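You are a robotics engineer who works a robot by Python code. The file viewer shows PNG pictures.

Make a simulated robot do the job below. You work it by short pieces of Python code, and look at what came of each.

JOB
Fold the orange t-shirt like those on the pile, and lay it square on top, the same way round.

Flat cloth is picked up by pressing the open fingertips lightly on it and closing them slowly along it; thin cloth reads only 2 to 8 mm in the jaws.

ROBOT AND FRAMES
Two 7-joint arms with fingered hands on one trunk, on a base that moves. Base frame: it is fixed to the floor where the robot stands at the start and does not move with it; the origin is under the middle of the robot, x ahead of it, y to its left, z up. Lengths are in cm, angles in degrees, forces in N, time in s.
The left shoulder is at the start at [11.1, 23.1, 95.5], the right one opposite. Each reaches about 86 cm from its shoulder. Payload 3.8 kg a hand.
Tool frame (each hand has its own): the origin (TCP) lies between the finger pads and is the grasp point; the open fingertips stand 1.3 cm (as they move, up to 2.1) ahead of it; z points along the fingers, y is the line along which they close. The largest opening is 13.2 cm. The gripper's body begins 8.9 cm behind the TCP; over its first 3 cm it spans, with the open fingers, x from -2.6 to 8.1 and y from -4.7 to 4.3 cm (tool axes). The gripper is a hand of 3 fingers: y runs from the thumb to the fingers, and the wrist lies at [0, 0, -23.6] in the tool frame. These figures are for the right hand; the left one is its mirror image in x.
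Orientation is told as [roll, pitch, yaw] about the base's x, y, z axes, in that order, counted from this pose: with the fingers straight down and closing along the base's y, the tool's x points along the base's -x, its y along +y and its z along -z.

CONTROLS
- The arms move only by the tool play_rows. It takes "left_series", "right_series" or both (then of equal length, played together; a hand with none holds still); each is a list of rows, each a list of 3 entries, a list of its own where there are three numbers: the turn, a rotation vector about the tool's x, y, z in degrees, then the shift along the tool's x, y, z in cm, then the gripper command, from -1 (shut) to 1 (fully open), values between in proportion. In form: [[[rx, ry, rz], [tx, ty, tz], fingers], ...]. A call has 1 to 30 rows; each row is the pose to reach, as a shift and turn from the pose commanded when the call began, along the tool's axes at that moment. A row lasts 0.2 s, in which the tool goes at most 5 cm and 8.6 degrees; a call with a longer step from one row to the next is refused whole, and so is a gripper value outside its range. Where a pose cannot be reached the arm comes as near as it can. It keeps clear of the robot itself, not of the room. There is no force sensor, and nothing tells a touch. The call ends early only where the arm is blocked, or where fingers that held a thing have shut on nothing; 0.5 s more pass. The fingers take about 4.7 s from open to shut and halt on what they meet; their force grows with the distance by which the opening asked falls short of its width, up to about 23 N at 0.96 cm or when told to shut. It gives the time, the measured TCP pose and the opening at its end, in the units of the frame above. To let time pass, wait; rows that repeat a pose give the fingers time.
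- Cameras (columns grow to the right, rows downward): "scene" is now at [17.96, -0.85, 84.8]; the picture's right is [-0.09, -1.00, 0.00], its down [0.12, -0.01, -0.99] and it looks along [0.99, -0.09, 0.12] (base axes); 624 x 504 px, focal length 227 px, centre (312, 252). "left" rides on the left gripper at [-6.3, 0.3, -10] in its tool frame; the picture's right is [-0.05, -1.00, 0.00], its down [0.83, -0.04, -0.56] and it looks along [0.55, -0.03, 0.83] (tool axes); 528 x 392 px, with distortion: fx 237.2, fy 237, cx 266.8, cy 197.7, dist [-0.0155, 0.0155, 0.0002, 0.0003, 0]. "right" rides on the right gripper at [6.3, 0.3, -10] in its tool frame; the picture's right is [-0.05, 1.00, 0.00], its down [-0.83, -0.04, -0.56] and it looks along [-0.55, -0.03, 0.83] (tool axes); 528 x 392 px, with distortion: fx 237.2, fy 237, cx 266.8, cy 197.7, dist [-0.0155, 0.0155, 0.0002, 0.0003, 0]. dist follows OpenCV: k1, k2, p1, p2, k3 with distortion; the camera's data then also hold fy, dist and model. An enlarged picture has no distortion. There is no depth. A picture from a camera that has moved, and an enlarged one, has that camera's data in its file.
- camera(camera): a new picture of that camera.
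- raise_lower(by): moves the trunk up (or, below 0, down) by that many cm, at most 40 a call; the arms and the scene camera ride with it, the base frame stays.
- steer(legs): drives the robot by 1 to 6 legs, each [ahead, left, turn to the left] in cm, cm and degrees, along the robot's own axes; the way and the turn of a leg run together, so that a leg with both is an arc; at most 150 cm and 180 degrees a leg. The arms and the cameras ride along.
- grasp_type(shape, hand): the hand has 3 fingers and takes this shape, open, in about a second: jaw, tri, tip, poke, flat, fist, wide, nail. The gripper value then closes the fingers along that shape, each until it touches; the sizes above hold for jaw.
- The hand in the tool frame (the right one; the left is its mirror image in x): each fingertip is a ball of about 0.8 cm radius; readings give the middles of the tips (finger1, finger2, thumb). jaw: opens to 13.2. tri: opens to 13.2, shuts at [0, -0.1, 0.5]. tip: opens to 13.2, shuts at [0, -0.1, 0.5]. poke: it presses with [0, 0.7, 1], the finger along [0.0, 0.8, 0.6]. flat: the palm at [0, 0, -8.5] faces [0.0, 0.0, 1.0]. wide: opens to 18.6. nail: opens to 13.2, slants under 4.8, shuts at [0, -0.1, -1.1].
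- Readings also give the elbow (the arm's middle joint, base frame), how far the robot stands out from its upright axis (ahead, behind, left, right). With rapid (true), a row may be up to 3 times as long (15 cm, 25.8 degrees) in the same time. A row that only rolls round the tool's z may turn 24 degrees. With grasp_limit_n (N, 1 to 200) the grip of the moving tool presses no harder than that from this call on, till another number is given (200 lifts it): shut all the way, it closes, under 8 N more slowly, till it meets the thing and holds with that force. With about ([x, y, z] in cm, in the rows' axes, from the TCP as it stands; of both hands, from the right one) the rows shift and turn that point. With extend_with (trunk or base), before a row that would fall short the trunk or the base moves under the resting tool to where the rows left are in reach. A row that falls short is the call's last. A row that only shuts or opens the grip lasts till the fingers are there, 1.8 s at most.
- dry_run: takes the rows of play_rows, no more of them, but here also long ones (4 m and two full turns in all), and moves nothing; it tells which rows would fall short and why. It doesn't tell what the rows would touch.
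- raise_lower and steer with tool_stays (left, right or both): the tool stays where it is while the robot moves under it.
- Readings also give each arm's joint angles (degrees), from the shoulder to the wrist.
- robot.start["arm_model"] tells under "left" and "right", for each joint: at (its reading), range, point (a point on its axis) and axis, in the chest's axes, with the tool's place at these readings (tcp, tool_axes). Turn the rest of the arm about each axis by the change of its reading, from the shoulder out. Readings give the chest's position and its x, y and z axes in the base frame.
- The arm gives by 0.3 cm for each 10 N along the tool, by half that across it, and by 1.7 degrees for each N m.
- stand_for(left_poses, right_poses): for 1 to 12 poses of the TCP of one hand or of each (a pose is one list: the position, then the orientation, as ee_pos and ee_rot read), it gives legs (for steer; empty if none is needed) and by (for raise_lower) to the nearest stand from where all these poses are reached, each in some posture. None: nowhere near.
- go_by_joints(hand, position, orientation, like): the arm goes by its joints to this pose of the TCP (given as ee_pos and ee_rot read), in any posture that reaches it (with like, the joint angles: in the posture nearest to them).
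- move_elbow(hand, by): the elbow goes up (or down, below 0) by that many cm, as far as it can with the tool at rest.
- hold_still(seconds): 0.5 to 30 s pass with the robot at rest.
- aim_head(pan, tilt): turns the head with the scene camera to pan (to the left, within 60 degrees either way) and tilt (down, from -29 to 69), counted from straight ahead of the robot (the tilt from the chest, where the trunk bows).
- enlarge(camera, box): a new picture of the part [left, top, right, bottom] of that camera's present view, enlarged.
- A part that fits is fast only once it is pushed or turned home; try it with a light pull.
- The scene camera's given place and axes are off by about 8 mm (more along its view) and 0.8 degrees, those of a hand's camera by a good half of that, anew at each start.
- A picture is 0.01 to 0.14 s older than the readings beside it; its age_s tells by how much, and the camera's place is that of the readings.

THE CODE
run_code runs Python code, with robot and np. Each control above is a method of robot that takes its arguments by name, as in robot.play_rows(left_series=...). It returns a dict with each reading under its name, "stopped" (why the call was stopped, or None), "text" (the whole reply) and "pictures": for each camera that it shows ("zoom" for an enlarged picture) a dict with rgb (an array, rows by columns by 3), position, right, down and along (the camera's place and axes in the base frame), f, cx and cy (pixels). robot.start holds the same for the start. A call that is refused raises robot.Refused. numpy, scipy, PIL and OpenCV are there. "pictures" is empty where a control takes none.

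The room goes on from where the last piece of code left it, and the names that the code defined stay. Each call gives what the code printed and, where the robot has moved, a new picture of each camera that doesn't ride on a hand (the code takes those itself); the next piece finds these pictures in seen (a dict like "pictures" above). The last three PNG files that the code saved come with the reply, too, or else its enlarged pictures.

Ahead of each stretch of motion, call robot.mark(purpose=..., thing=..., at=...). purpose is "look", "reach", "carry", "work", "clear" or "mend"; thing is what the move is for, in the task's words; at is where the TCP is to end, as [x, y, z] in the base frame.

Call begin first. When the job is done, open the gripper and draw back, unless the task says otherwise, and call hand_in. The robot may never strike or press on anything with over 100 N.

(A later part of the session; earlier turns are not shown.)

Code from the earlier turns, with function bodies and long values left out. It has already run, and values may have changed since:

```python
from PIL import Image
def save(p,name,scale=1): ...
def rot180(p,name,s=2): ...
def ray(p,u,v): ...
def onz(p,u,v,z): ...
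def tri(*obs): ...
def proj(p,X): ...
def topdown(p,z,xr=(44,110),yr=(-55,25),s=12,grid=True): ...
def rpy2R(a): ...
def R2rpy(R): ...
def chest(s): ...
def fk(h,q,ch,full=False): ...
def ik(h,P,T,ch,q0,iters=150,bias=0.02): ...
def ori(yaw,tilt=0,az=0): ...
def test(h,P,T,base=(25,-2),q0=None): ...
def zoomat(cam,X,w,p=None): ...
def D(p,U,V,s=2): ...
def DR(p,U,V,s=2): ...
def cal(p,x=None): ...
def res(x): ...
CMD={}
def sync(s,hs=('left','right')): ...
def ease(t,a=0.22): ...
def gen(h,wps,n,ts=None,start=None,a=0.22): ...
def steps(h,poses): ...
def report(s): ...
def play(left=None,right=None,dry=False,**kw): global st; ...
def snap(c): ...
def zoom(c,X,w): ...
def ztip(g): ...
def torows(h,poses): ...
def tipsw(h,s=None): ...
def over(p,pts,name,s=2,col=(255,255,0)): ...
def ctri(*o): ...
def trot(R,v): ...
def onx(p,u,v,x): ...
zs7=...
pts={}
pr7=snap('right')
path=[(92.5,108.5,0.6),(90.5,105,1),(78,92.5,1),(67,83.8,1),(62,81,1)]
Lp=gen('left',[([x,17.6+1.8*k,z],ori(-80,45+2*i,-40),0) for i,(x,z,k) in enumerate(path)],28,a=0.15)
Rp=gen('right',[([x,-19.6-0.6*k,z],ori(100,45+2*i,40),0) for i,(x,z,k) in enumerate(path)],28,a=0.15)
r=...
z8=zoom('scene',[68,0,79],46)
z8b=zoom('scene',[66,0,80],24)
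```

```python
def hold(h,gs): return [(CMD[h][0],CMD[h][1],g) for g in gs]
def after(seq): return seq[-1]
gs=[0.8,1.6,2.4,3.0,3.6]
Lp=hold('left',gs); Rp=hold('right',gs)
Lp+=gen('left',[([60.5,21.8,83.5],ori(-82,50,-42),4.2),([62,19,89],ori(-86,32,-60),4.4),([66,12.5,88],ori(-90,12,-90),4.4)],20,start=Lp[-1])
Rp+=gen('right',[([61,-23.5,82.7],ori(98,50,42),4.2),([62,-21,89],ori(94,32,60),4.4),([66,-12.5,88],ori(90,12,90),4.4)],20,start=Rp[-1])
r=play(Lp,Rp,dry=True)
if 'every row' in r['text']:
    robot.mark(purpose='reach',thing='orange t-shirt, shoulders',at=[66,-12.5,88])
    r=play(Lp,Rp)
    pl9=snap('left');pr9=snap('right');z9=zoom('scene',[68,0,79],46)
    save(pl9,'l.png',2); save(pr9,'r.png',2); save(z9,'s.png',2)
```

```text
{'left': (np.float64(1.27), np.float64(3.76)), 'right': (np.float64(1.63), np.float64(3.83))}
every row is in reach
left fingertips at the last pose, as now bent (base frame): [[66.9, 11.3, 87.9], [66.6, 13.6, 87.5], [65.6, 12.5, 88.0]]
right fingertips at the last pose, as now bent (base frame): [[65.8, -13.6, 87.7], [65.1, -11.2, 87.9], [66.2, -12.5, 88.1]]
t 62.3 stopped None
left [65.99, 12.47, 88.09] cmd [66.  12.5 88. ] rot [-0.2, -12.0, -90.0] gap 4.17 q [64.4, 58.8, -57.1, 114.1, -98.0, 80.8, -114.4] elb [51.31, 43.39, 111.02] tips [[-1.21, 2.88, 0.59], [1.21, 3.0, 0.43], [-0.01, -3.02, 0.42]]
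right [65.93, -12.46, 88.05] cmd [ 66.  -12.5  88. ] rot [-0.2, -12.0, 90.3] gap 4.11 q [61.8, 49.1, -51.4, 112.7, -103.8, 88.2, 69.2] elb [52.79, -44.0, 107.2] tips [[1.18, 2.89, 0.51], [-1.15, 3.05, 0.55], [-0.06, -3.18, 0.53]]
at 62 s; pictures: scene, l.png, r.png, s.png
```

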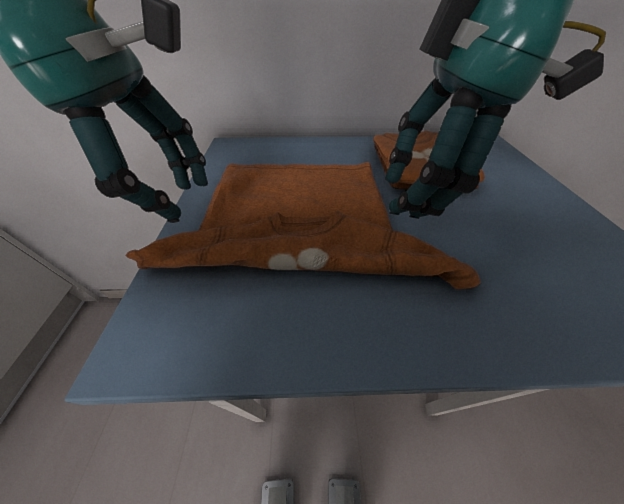

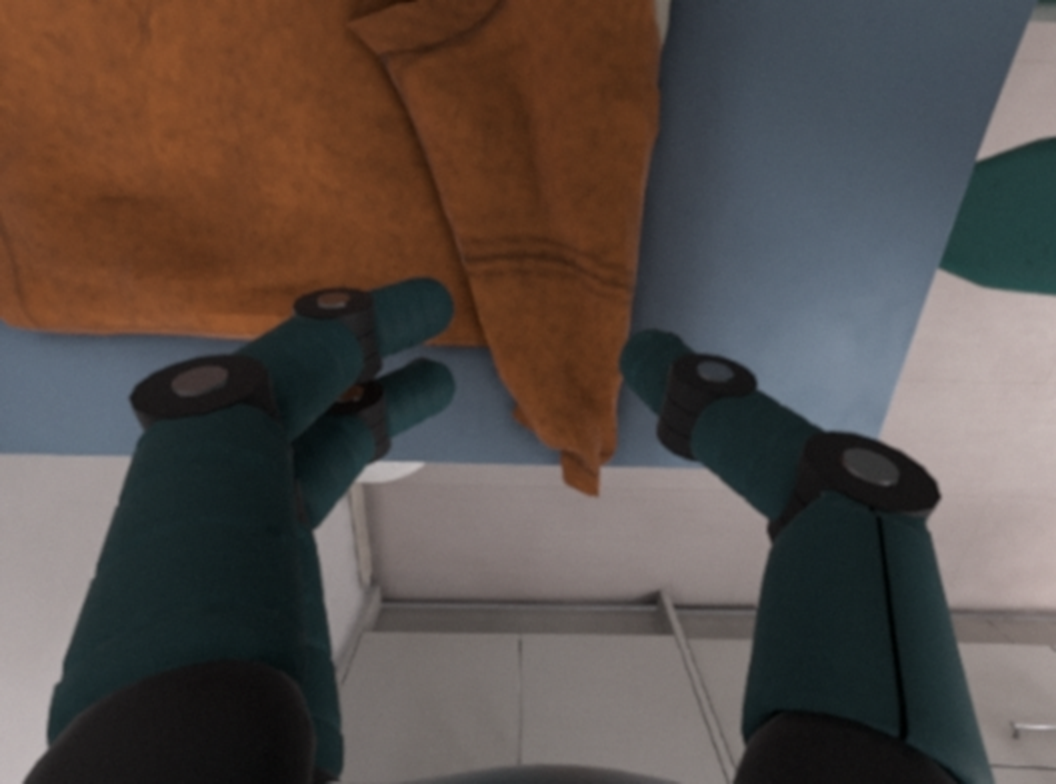

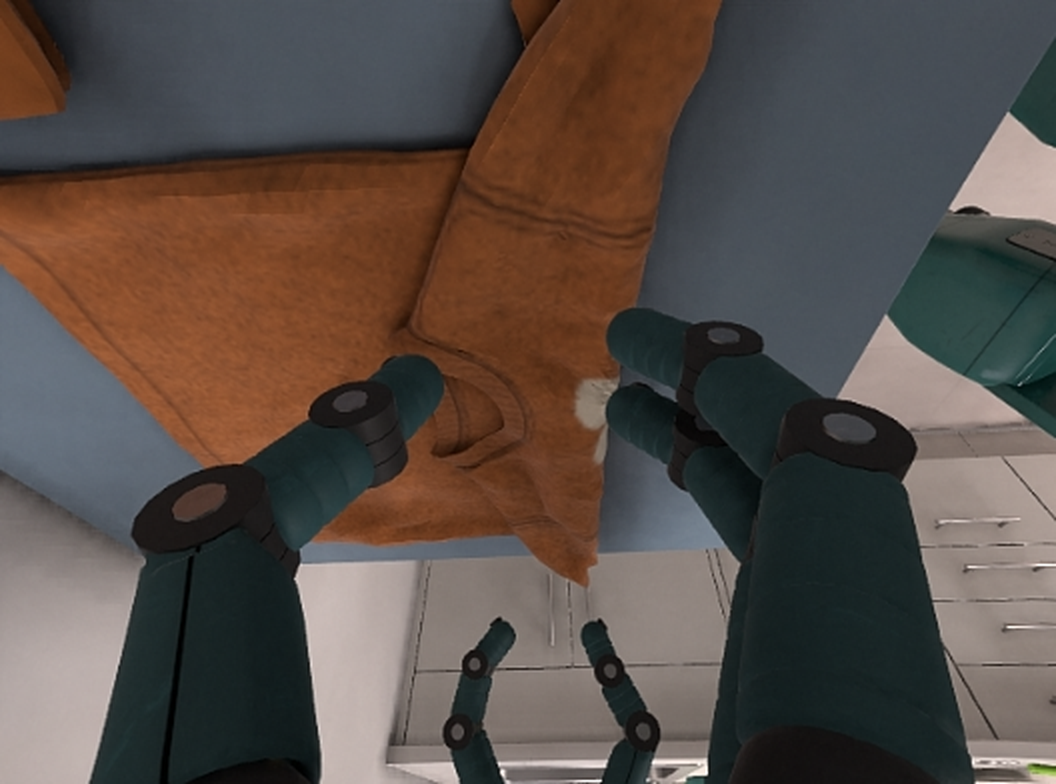

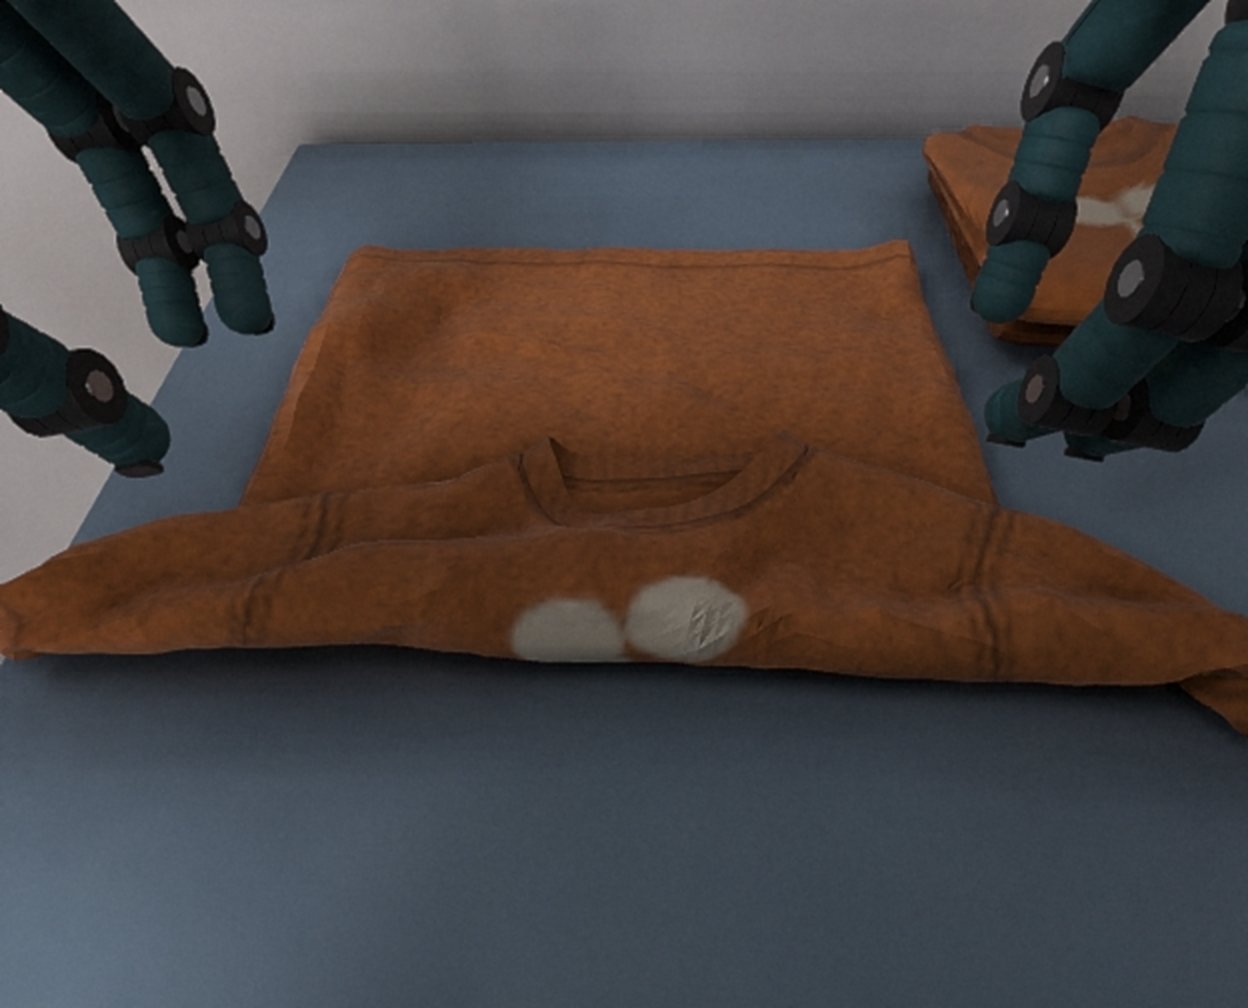

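```python
O={'seamL':[D(pl9,463,258),D(z9,328,495),D(pr9,513,520)],
'seamR':[D(pr9,463,185),D(z9,993,507)],
'collarL':[D(pl9,352,20),D(z9,551,438),D(pr9,432,456)],
'collarseamL':[D(pl9,385,58),D(z9,520,458)],
'collarseamR':[D(pr9,410,328),D(z9,808,447)],
'foldL':[D(pl9,632,290),D(z9,243,640)],
'foldR':[D(pr9,652,232),D(z9,995,675)],
'midR':[D(pr9,560,218),D(z9,975,590)],
'midL':[D(pl9,560,255),D(z9,268,575)],
}
for k,o in O.items(): print(k,ctri(*o))
over(z9,np.r_[tipsw('left'),tipsw('right')],'s.png')
Image.fromarray(np.hstack([topdown(cal(pl9),79.5,xr=(56,78),yr=(0,24),s=26),topdown(cal(pr9),79.5,xr=(56,78),yr=(-24,0),s=26)])).save('t1.png')
```

```text
seamL (array([68.44, 10.61, 79.1 ]), [0.35, 0.56, 0.86])
seamR (array([ 68.12, -14.05,  79.13]), [0.27, 0.27])
collarL (array([72.63,  2.84, 78.56]), [0.07, 0.33, 0.39])
collarseamL (array([71.53,  4.02, 78.91]), [0.02, 0.02])
collarseamR (array([71.56, -7.54, 78.99]), [0.33, 0.33])
foldL (array([61.89, 11.59, 79.77]), [0.05, 0.05])
foldR (array([ 60.81, -12.19,  79.14]), [0.03, 0.03])
midR (array([ 64.5 , -12.59,  78.78]), [0.15, 0.15])
midL (array([64.62, 10.88, 80.05]), [0.64, 0.64])
at 62 s; pictures: s.png, t1.png
```

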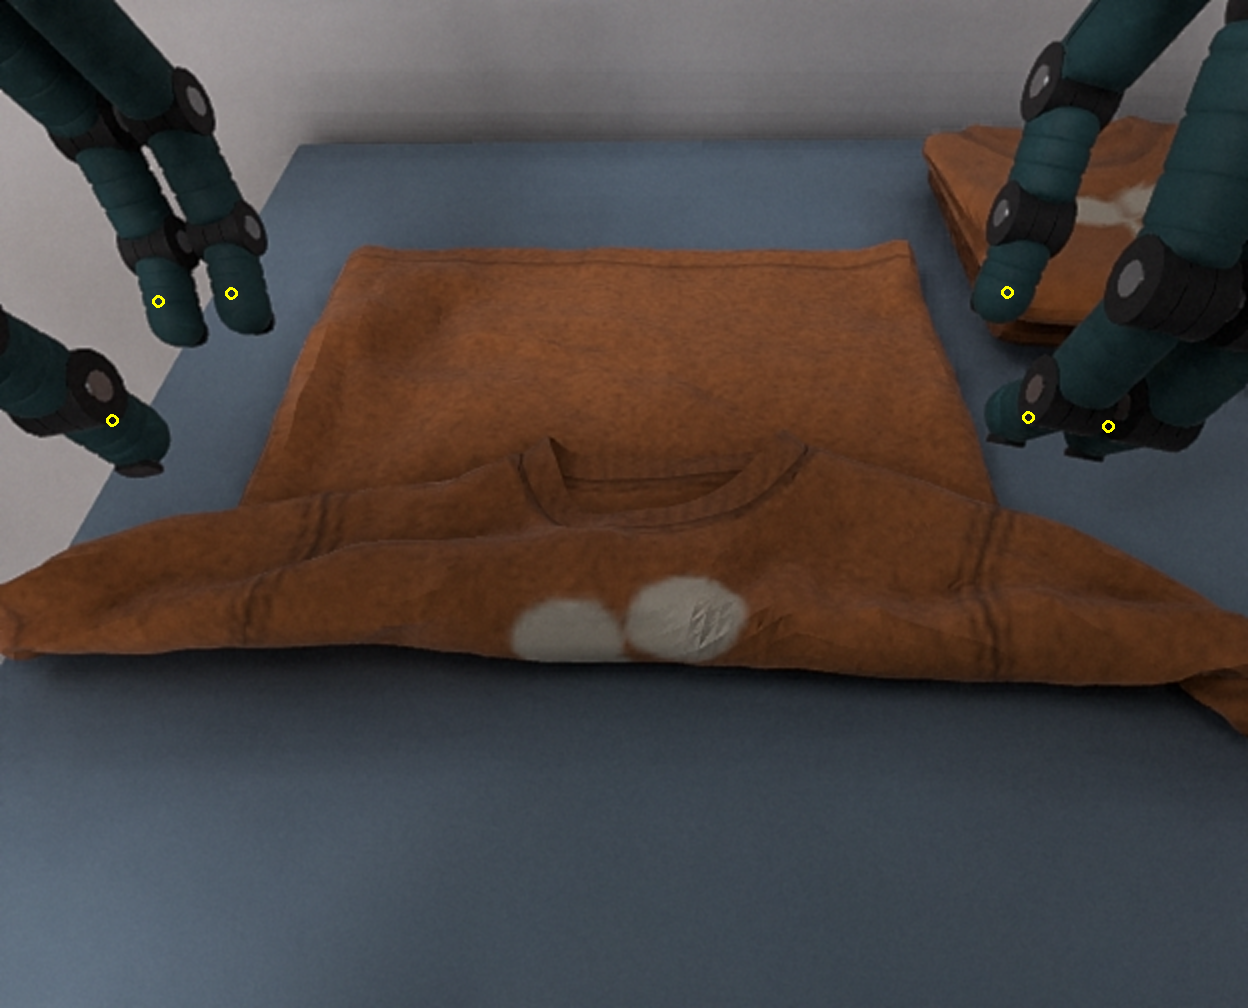

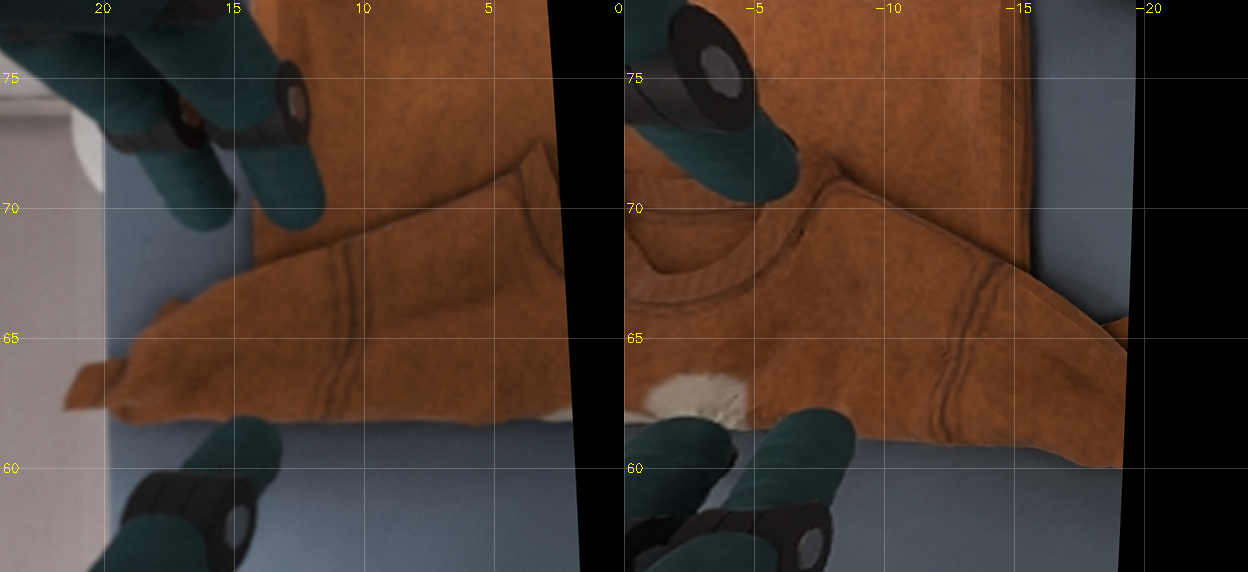

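```python
RL=trot(ori(-65),[3,0,0]); RR=trot(ori(63),[-3,0,0])
PL=np.array([68.5,8.1,79.9]); PR=np.array([68.55,-11.05,79.9])
Lp=gen('left',[(PL+[0,0,2],RL,3.6),(PL,RL,3.6)],12,ts=[0.65,1])
Rp=gen('right',[(PR+[0,0,2],RR,3.6),(PR,RR,3.6)],12,ts=[0.65,1])
r=play(Lp,Rp,dry=True)
if 'every row' in r['text']:
    robot.mark(purpose='reach',thing='orange t-shirt, shoulders',at=PR.tolist())
    r=play(Lp,Rp)
    print(tipsw('left').round(2),tipsw('right').round(2))
    save(snap('left'),'l.png',2); save(snap('right'),'r.png',2); save(zoom('scene',[67,-1.5,80],32),'s.png',2)
```

```text
{'left': (np.float64(1.56), np.float64(5.49)), 'right': (np.float64(1.26), np.float64(5.84))}
every row is in reach
left fingertips at the last pose, as now bent (base frame): [[71.6, 8.2, 79.2], [70.7, 10.5, 79.3], [65.8, 6.8, 79.7]]
right fingertips at the last pose, as now bent (base frame): [[65.4, -10.7, 79.5], [66.4, -8.6, 79.6], [71.2, -12.4, 79.3]]
t 65.2 stopped None
left [68.56, 8.12, 80.19] cmd [68.5  8.1 79.9] rot [-3.0, 0.0, -64.8] gap 3.63 q [67.6, 40.6, -66.3, 96.2, -108.0, 86.1, -88.1] elb [55.6, 34.81, 106.8] tips [[-1.21, 2.63, 0.59], [1.18, 2.57, 0.52], [0.0, -2.72, 0.48]]
right [68.48, -11.04, 79.95] cmd [ 68.55 -11.05  79.9 ] rot [3.1, 0.3, 62.6] gap 3.54 q [63.3, 36.2, -59.7, 94.8, -113.0, 91.8, 92.9] elb [54.9, -37.51, 104.0] tips [[1.19, 2.63, 0.49], [-1.25, 2.69, 0.52], [-0.08, -2.79, 0.52]]
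[[71.42  8.13 79.46]
 [70.36 10.27 79.54]
 [66.08  6.95 79.85]] [[ 65.58 -10.88  79.61]
 [ 66.64  -8.68  79.57]
 [ 70.96 -12.24  79.28]]
at 65 s; pictures: scene, l.png, r.png, s.png
```

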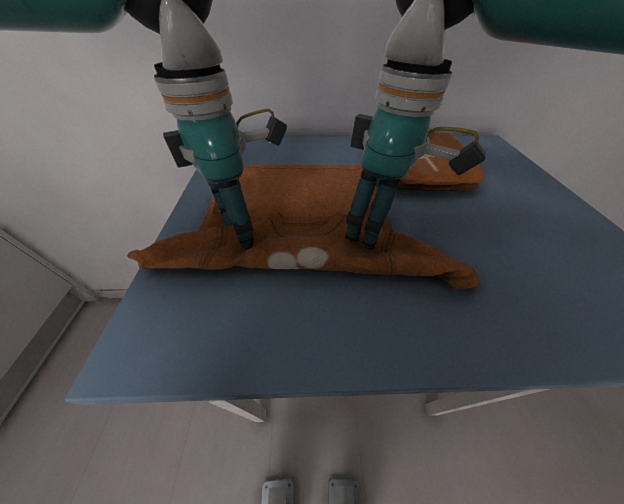

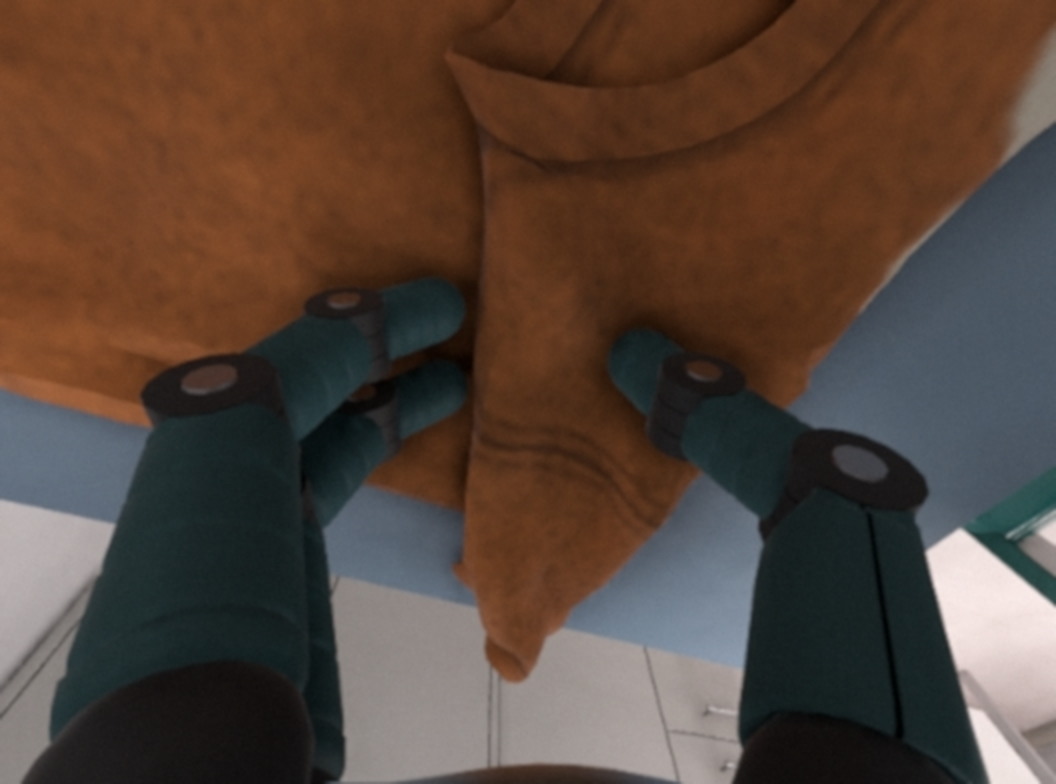

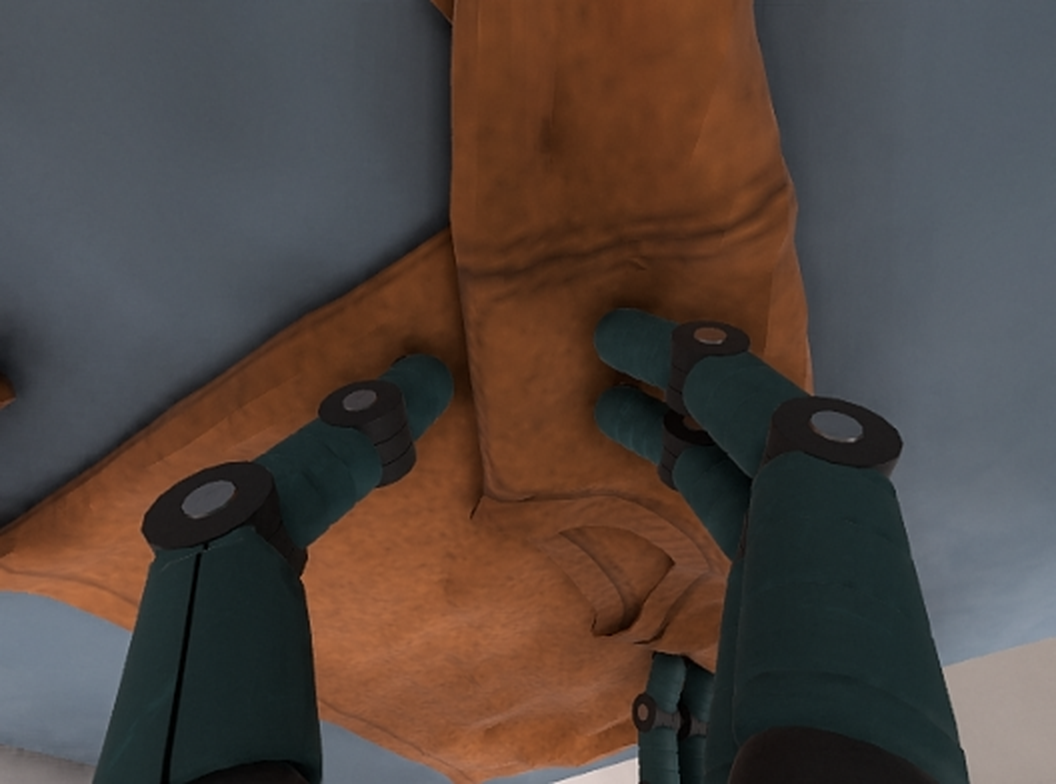

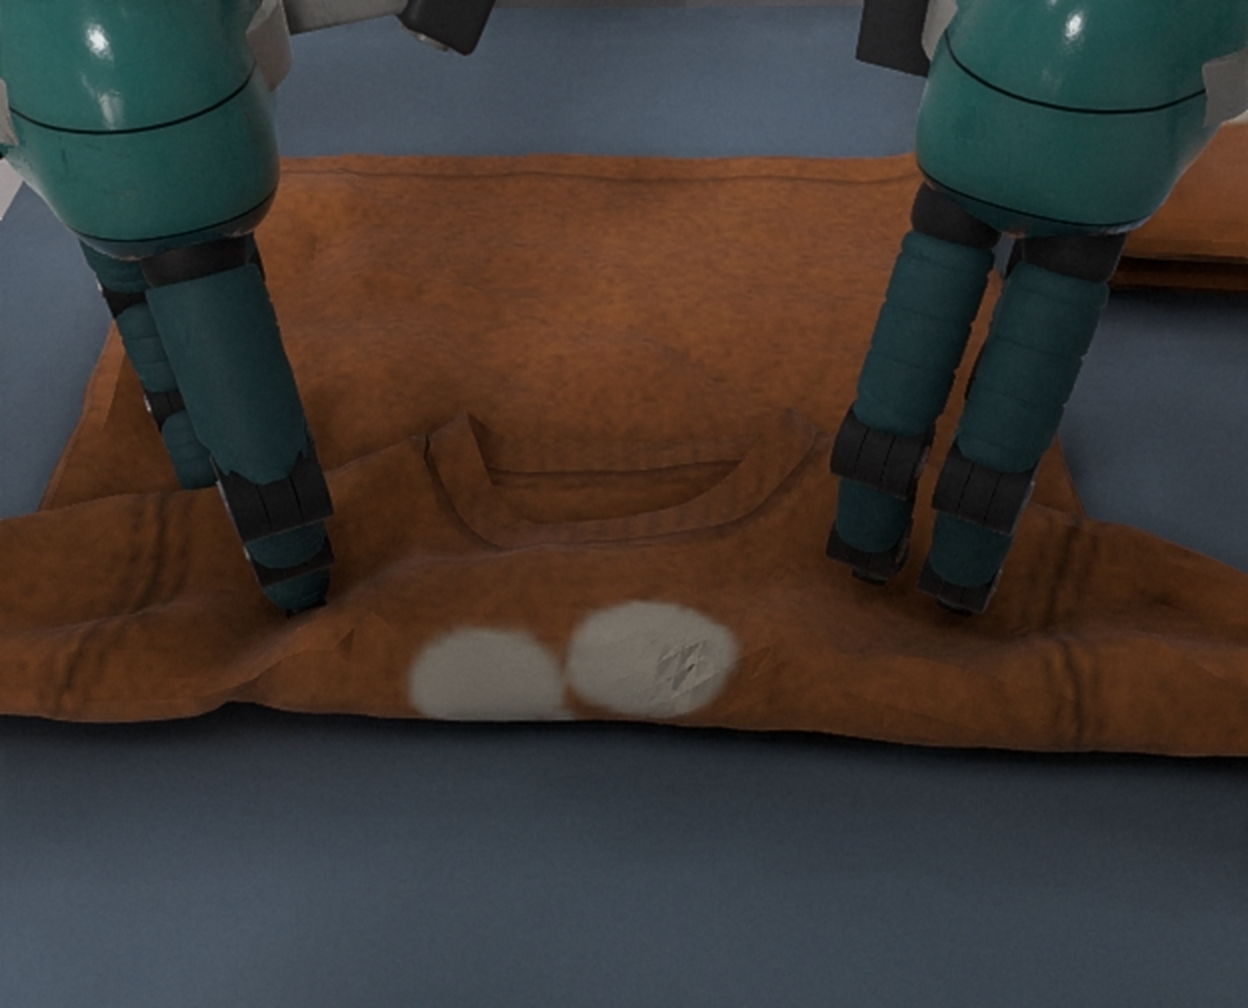

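```python
def pinch(h,P,R,g0,keep=None,step=0.45,dz=0,extra=2):
    """close; keep='thumb' or 'fingers' leaves that side where it is"""
    y=R[:,1].copy(); y[2]=0; y/=np.linalg.norm(y)
    sg={'thumb':-1,'fingers':1,None:0}[keep]
    n=int(round(g0/step)); out=[]
    for g in np.linspace(g0,0,n+1)[1:]:
        out.append((np.array(P)+sg*y*(g0-max(g,0.4))/2+[0,0,dz*(1-g/g0)],R,g))
    return out+[out[-1]]*extra
PL=np.array([68.5,8.1,80.2]); PR=np.array([68.55,-11.05,79.8])
Lp=[(PL,RL,3.6)]+pinch('left',PL,RL,3.6,'thumb'); Rp=[(PR,RR,3.6)]+pinch('right',PR,RR,3.6,'fingers')
robot.mark(purpose='reach',thing='orange t-shirt, shoulders',at=Rp[-1][0].round(1).tolist())
r=play(Lp,Rp)
save(snap('left'),'l.png',2); save(snap('right'),'r.png',2); save(zoom('scene',[67,-1.5,80],32),'s.png',2)
```

```text
t 68.0 stopped None
left [67.13, 7.43, 80.31] cmd [67.05  7.42 80.2 ] rot [-3.1, 0.1, -64.9] gap 0.66 q [67.4, 40.5, -66.7, 99.1, -108.4, 86.7, -85.2] elb [55.49, 34.79, 106.6] tips [[-1.16, 0.68, 0.34], [1.29, 0.65, 0.36], [0.01, -0.5, -0.02]]
right [67.11, -10.31, 79.9] cmd [ 67.12 -10.32  79.8 ] rot [3.0, 0.3, 63.1] gap 0.54 q [62.8, 35.9, -60.2, 97.5, -113.6, 92.3, 95.2] elb [54.69, -37.41, 103.59] tips [[1.26, 0.69, 0.4], [-1.19, 0.7, 0.3], [-0.04, -0.46, 0.1]]
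at 68 s; pictures: scene, l.png, r.png, s.png
```

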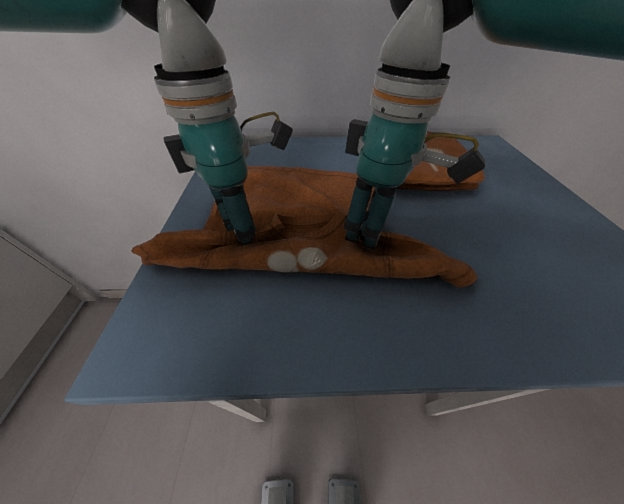

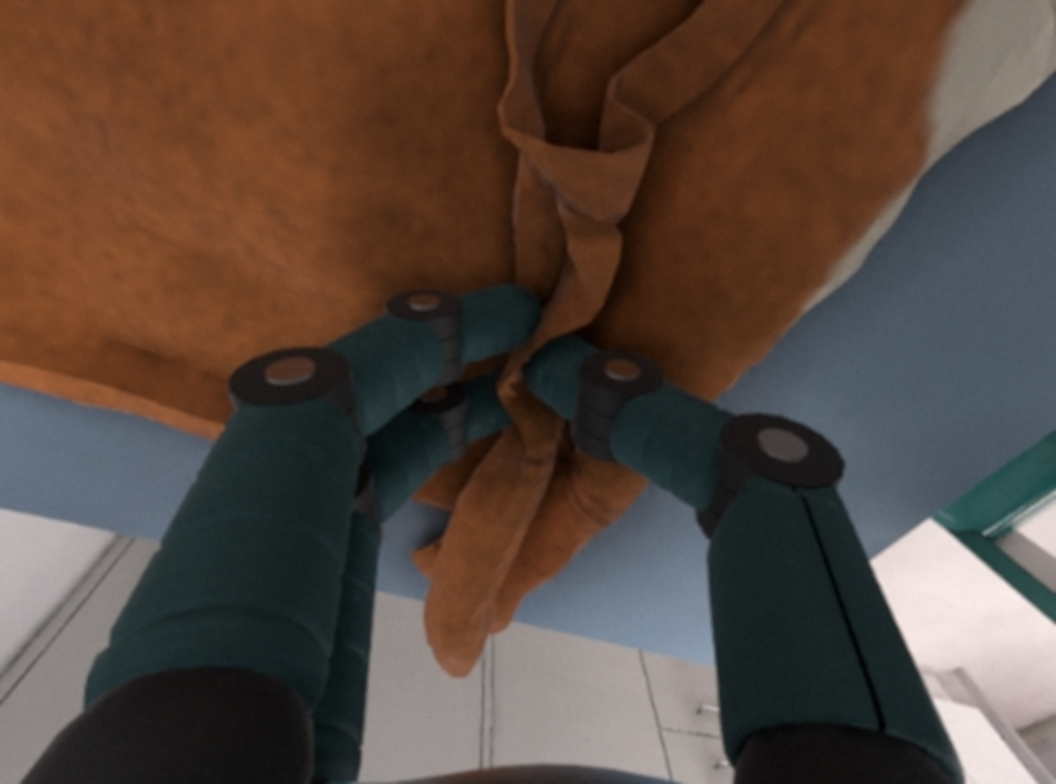

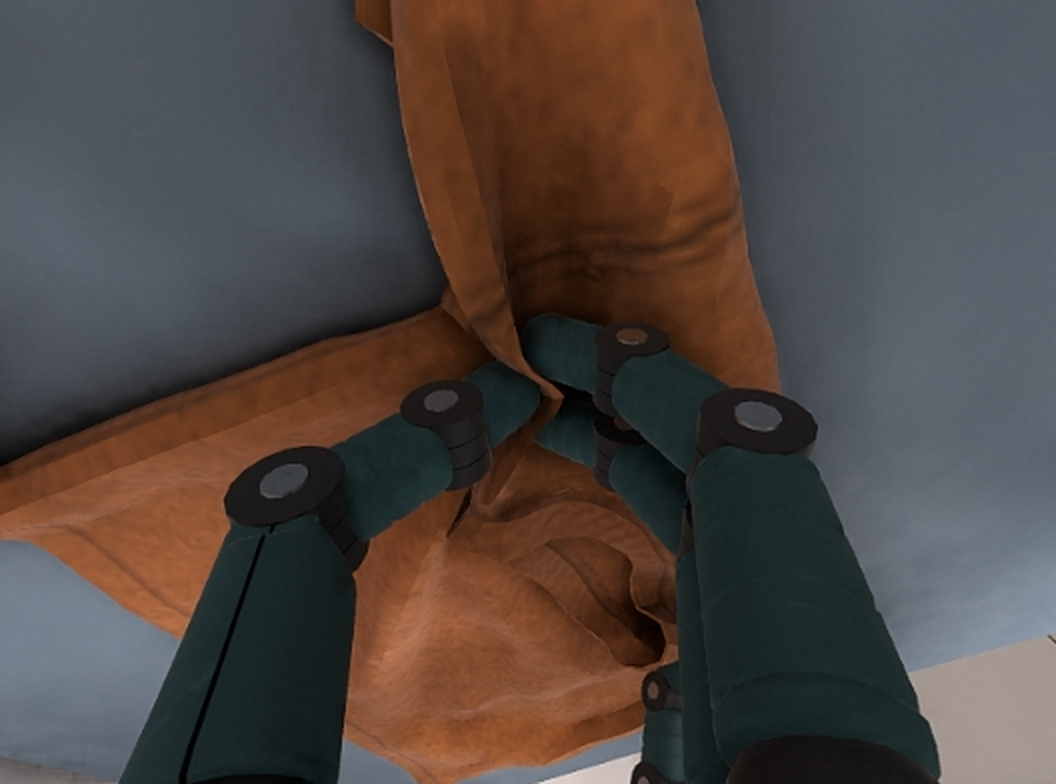

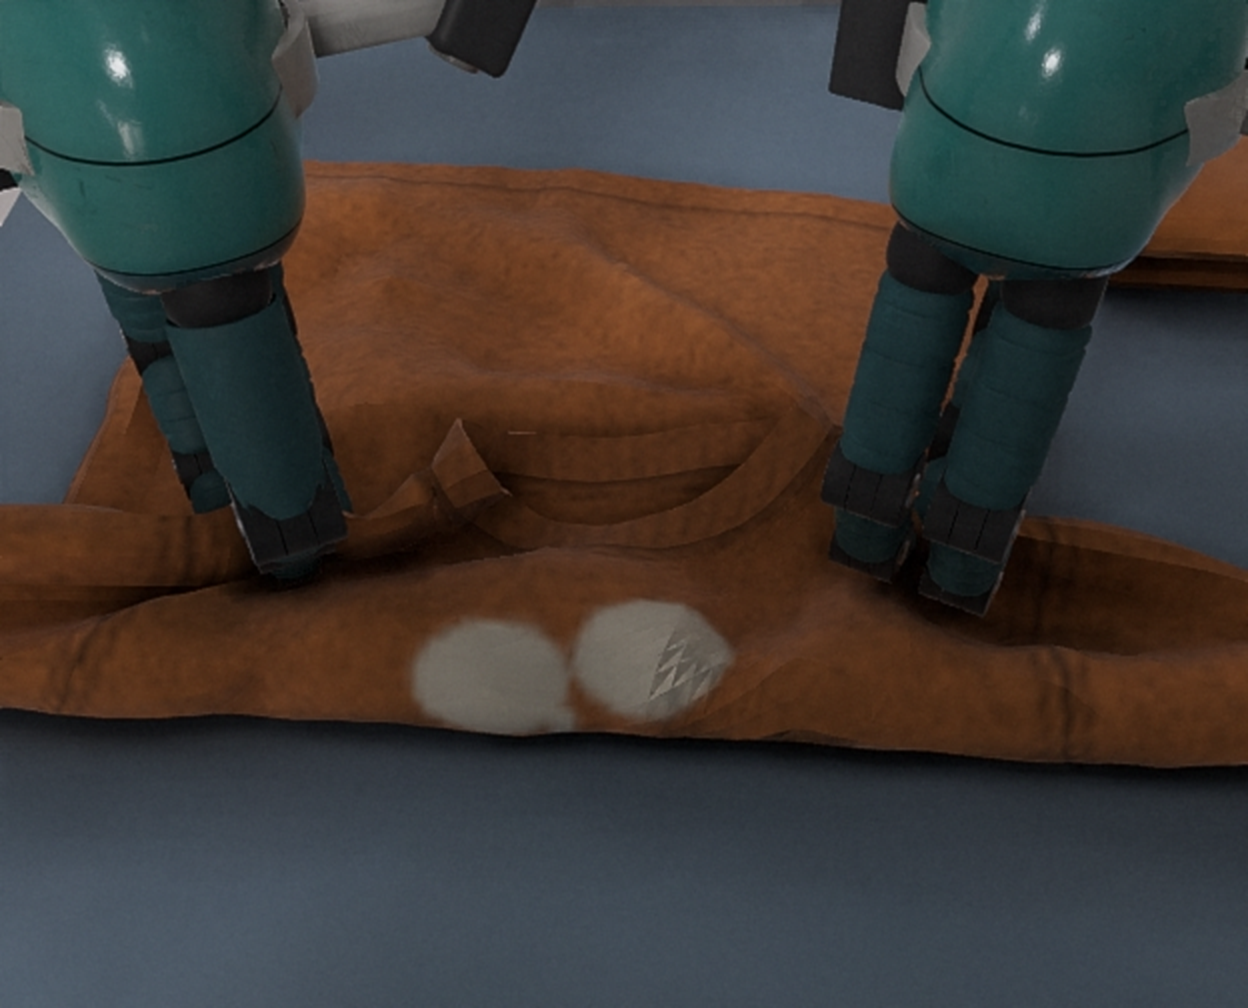

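```python
Lp=gen('left',[([65.8,7.8,83],ori(-72,5,-90),0),([62,8.8,87],ori(-90,15,-90),0)],10)
Rp=gen('right',[([65.8,-10.3,82.7],ori(72,5,90),0),([62,-10.3,86.7],ori(90,15,90),0)],10)
robot.mark(purpose='work',thing='orange t-shirt, turn the shoulders back',at=[62,-10.3,86.7])
r=play(Lp,Rp)
save(snap('left'),'l.png',2); save(snap('right'),'r.png',2); save(zoom('scene',[67,-1.5,80],44),'s.png',2)
```

```text
t 70.4 stopped None
left [62.02, 8.79, 87.08] cmd [62.   8.8 87. ] rot [-0.2, -14.9, -89.9] gap 0.63 q [63.1, 56.8, -59.3, 121.3, -101.8, 77.7, -105.8] elb [51.42, 42.8, 109.71] tips [[-1.16, 0.68, 0.34], [1.29, 0.65, 0.36], [0.01, -0.5, -0.02]]
right [61.95, -10.32, 86.75] cmd [ 62.  -10.3  86.7] rot [0.1, -15.2, 90.1] gap 0.54 q [58.5, 48.9, -52.9, 119.8, -106.5, 84.9, 75.2] elb [51.82, -44.3, 105.69] tips [[1.26, 0.69, 0.4], [-1.19, 0.7, 0.3], [-0.04, -0.37, 0.07]]
at 71 s; pictures: scene, l.png, r.png, s.png
```

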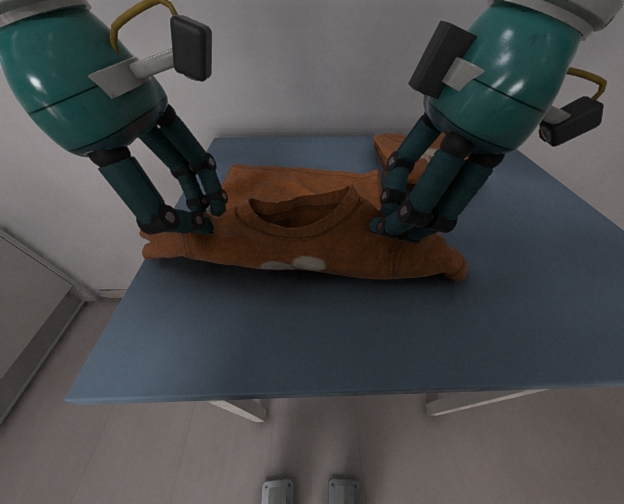

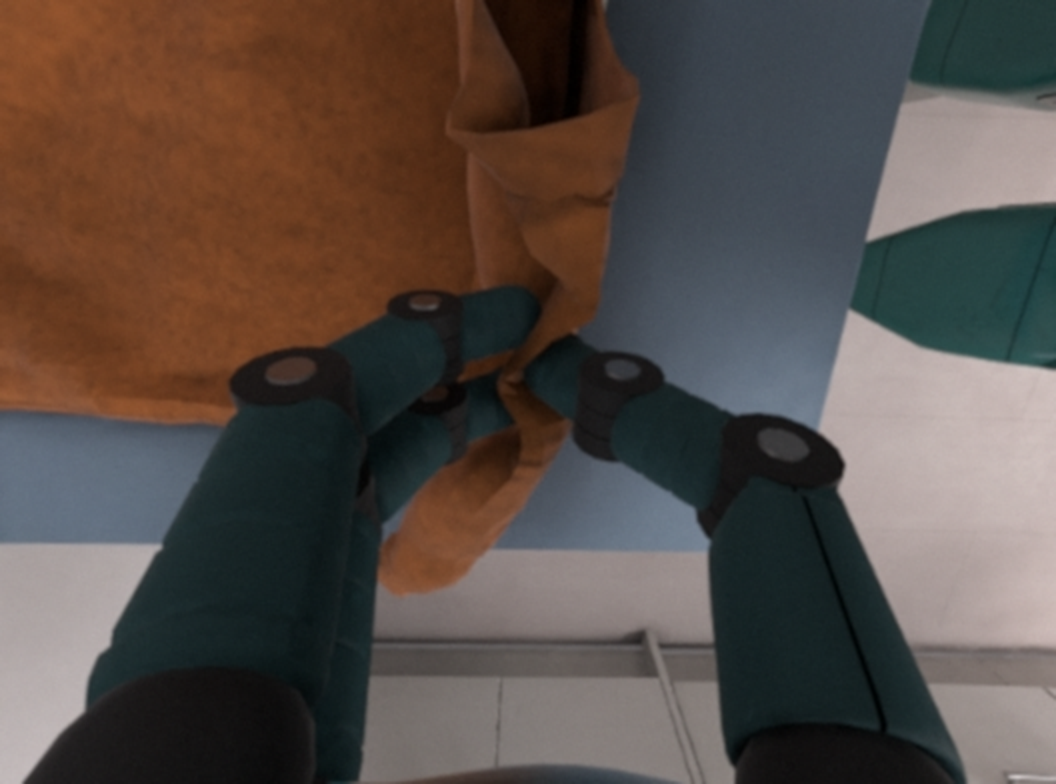

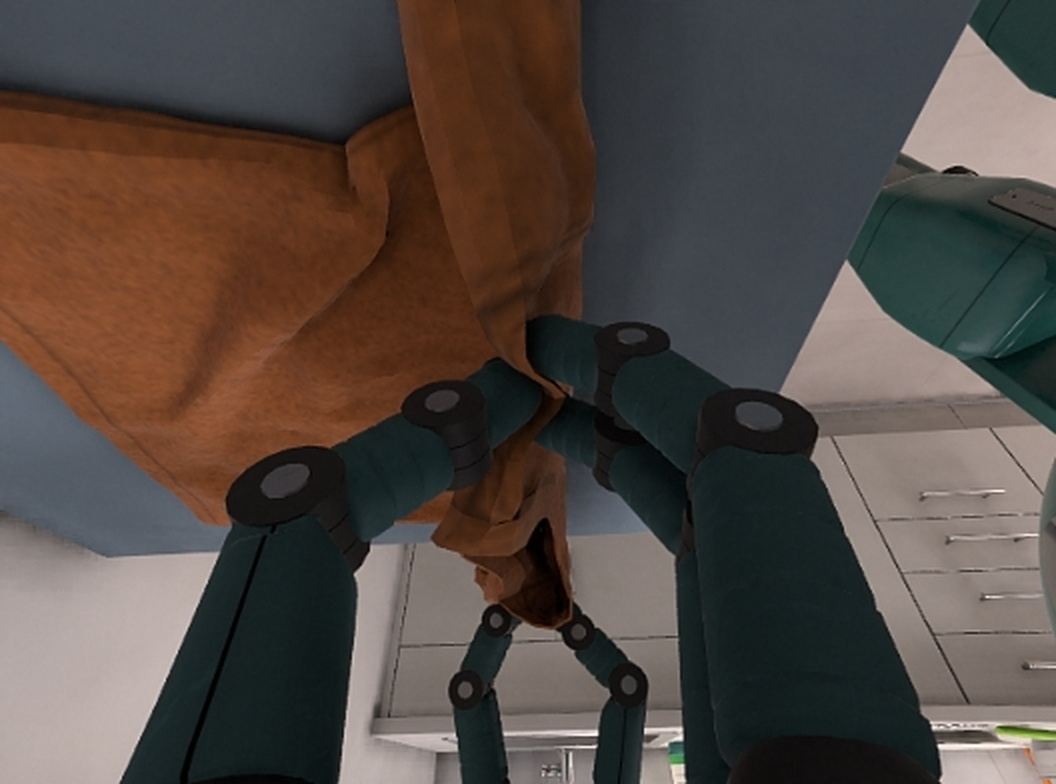

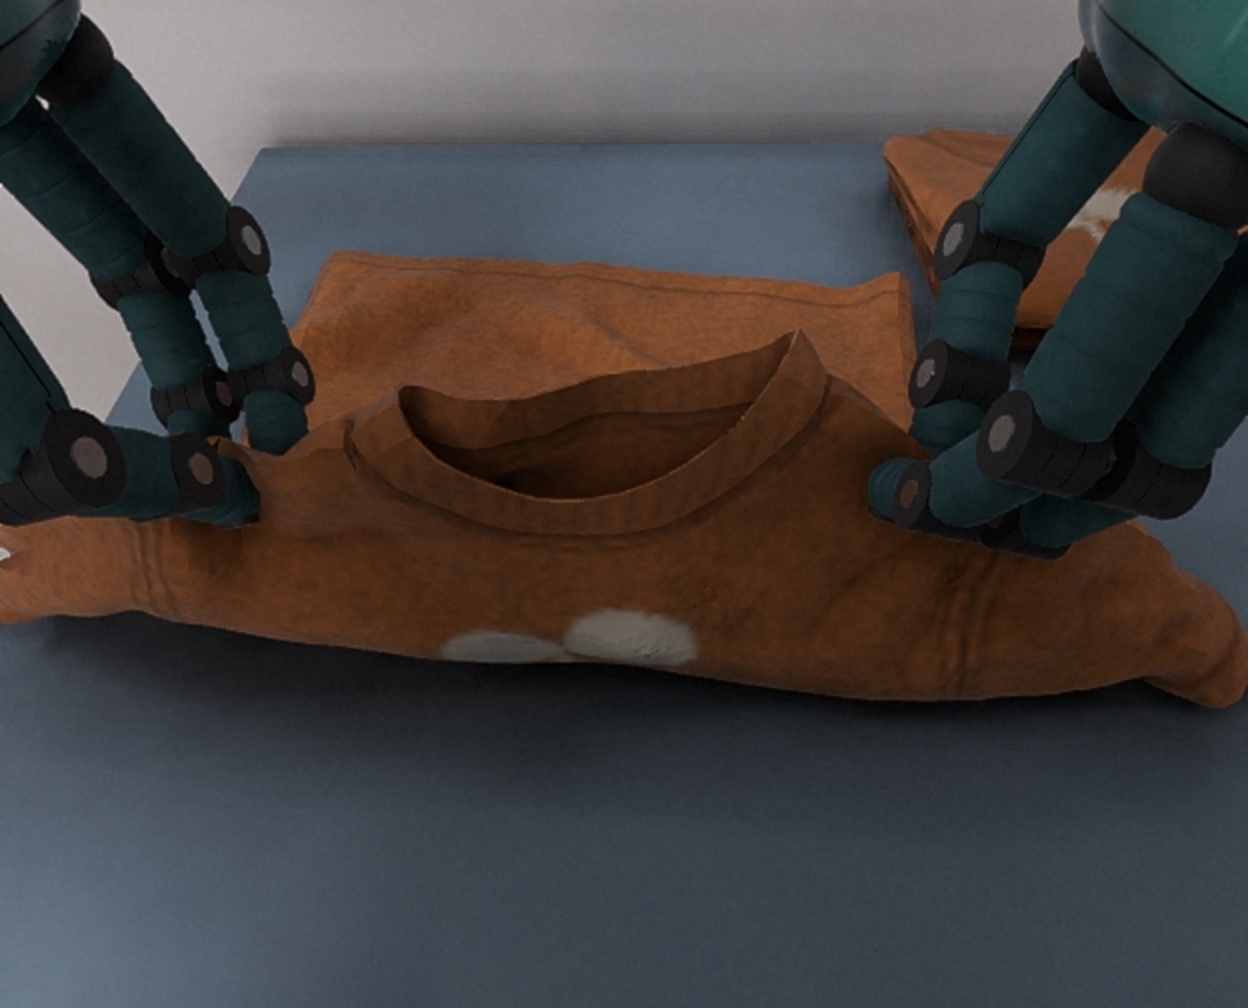

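```python
path=[(66,98,22,70),(78,112,34,45),(94,117.5,42,32)]
Lp=gen('left',[([x,9.3,z+0.3],ori(-90,t,-a),0) for x,z,t,a in path],22)
Rp=gen('right',[([x,-10.0,z],ori(90,t,a),0) for x,z,t,a in path],22)
r=play(Lp,Rp,dry=True)
if 'every row' in r['text']:
    robot.mark(purpose='work',thing='orange t-shirt, hang it smooth',at=[94,-10,117.5])
    r=play(Lp,Rp)
    save(snap('left'),'l.png',2); pr10=snap('right'); save(pr10,'r.png',2); ps10=snap('scene'); save(ps10,'s.png',2)
```

```text
{'left': (np.float64(2.92), np.float64(2.65)), 'right': (np.float64(2.92), np.float64(2.65))}
every row is in reach
left fingertips at the last pose, as now bent (base frame): [[94.6, 8.2, 118.5], [94.9, 10.4, 117.6], [93.6, 9.3, 117.6]]
right fingertips at the last pose, as now bent (base frame): [[93.8, -10.9, 116.4], [93.4, -8.7, 117.3], [94.4, -10.0, 117.7]]
t 75.5 stopped None
left [94.03, 9.29, 117.86] cmd [ 94.    9.3 117.8] rot [37.5, -20.7, -97.1] gap 0.63 q [95.2, 46.5, -47.8, 68.3, -102.1, 73.6, -138.9] elb [58.4, 33.51, 123.0] tips [[-1.16, 0.68, 0.34], [1.29, 0.65, 0.36], [0.01, -0.5, -0.02]]
right [93.95, -10.03, 117.53] cmd [ 94.  -10.  117.5] rot [-37.3, -20.9, 97.2] gap 0.54 q [94.0, 40.4, -42.3, 67.3, -108.9, 76.8, 43.0] elb [59.49, -34.81, 121.61] tips [[1.26, 0.69, 0.4], [-1.19, 0.7, 0.3], [-0.04, -0.37, 0.07]]
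at 76 s; pictures: scene, l.png, r.png, s.png
```

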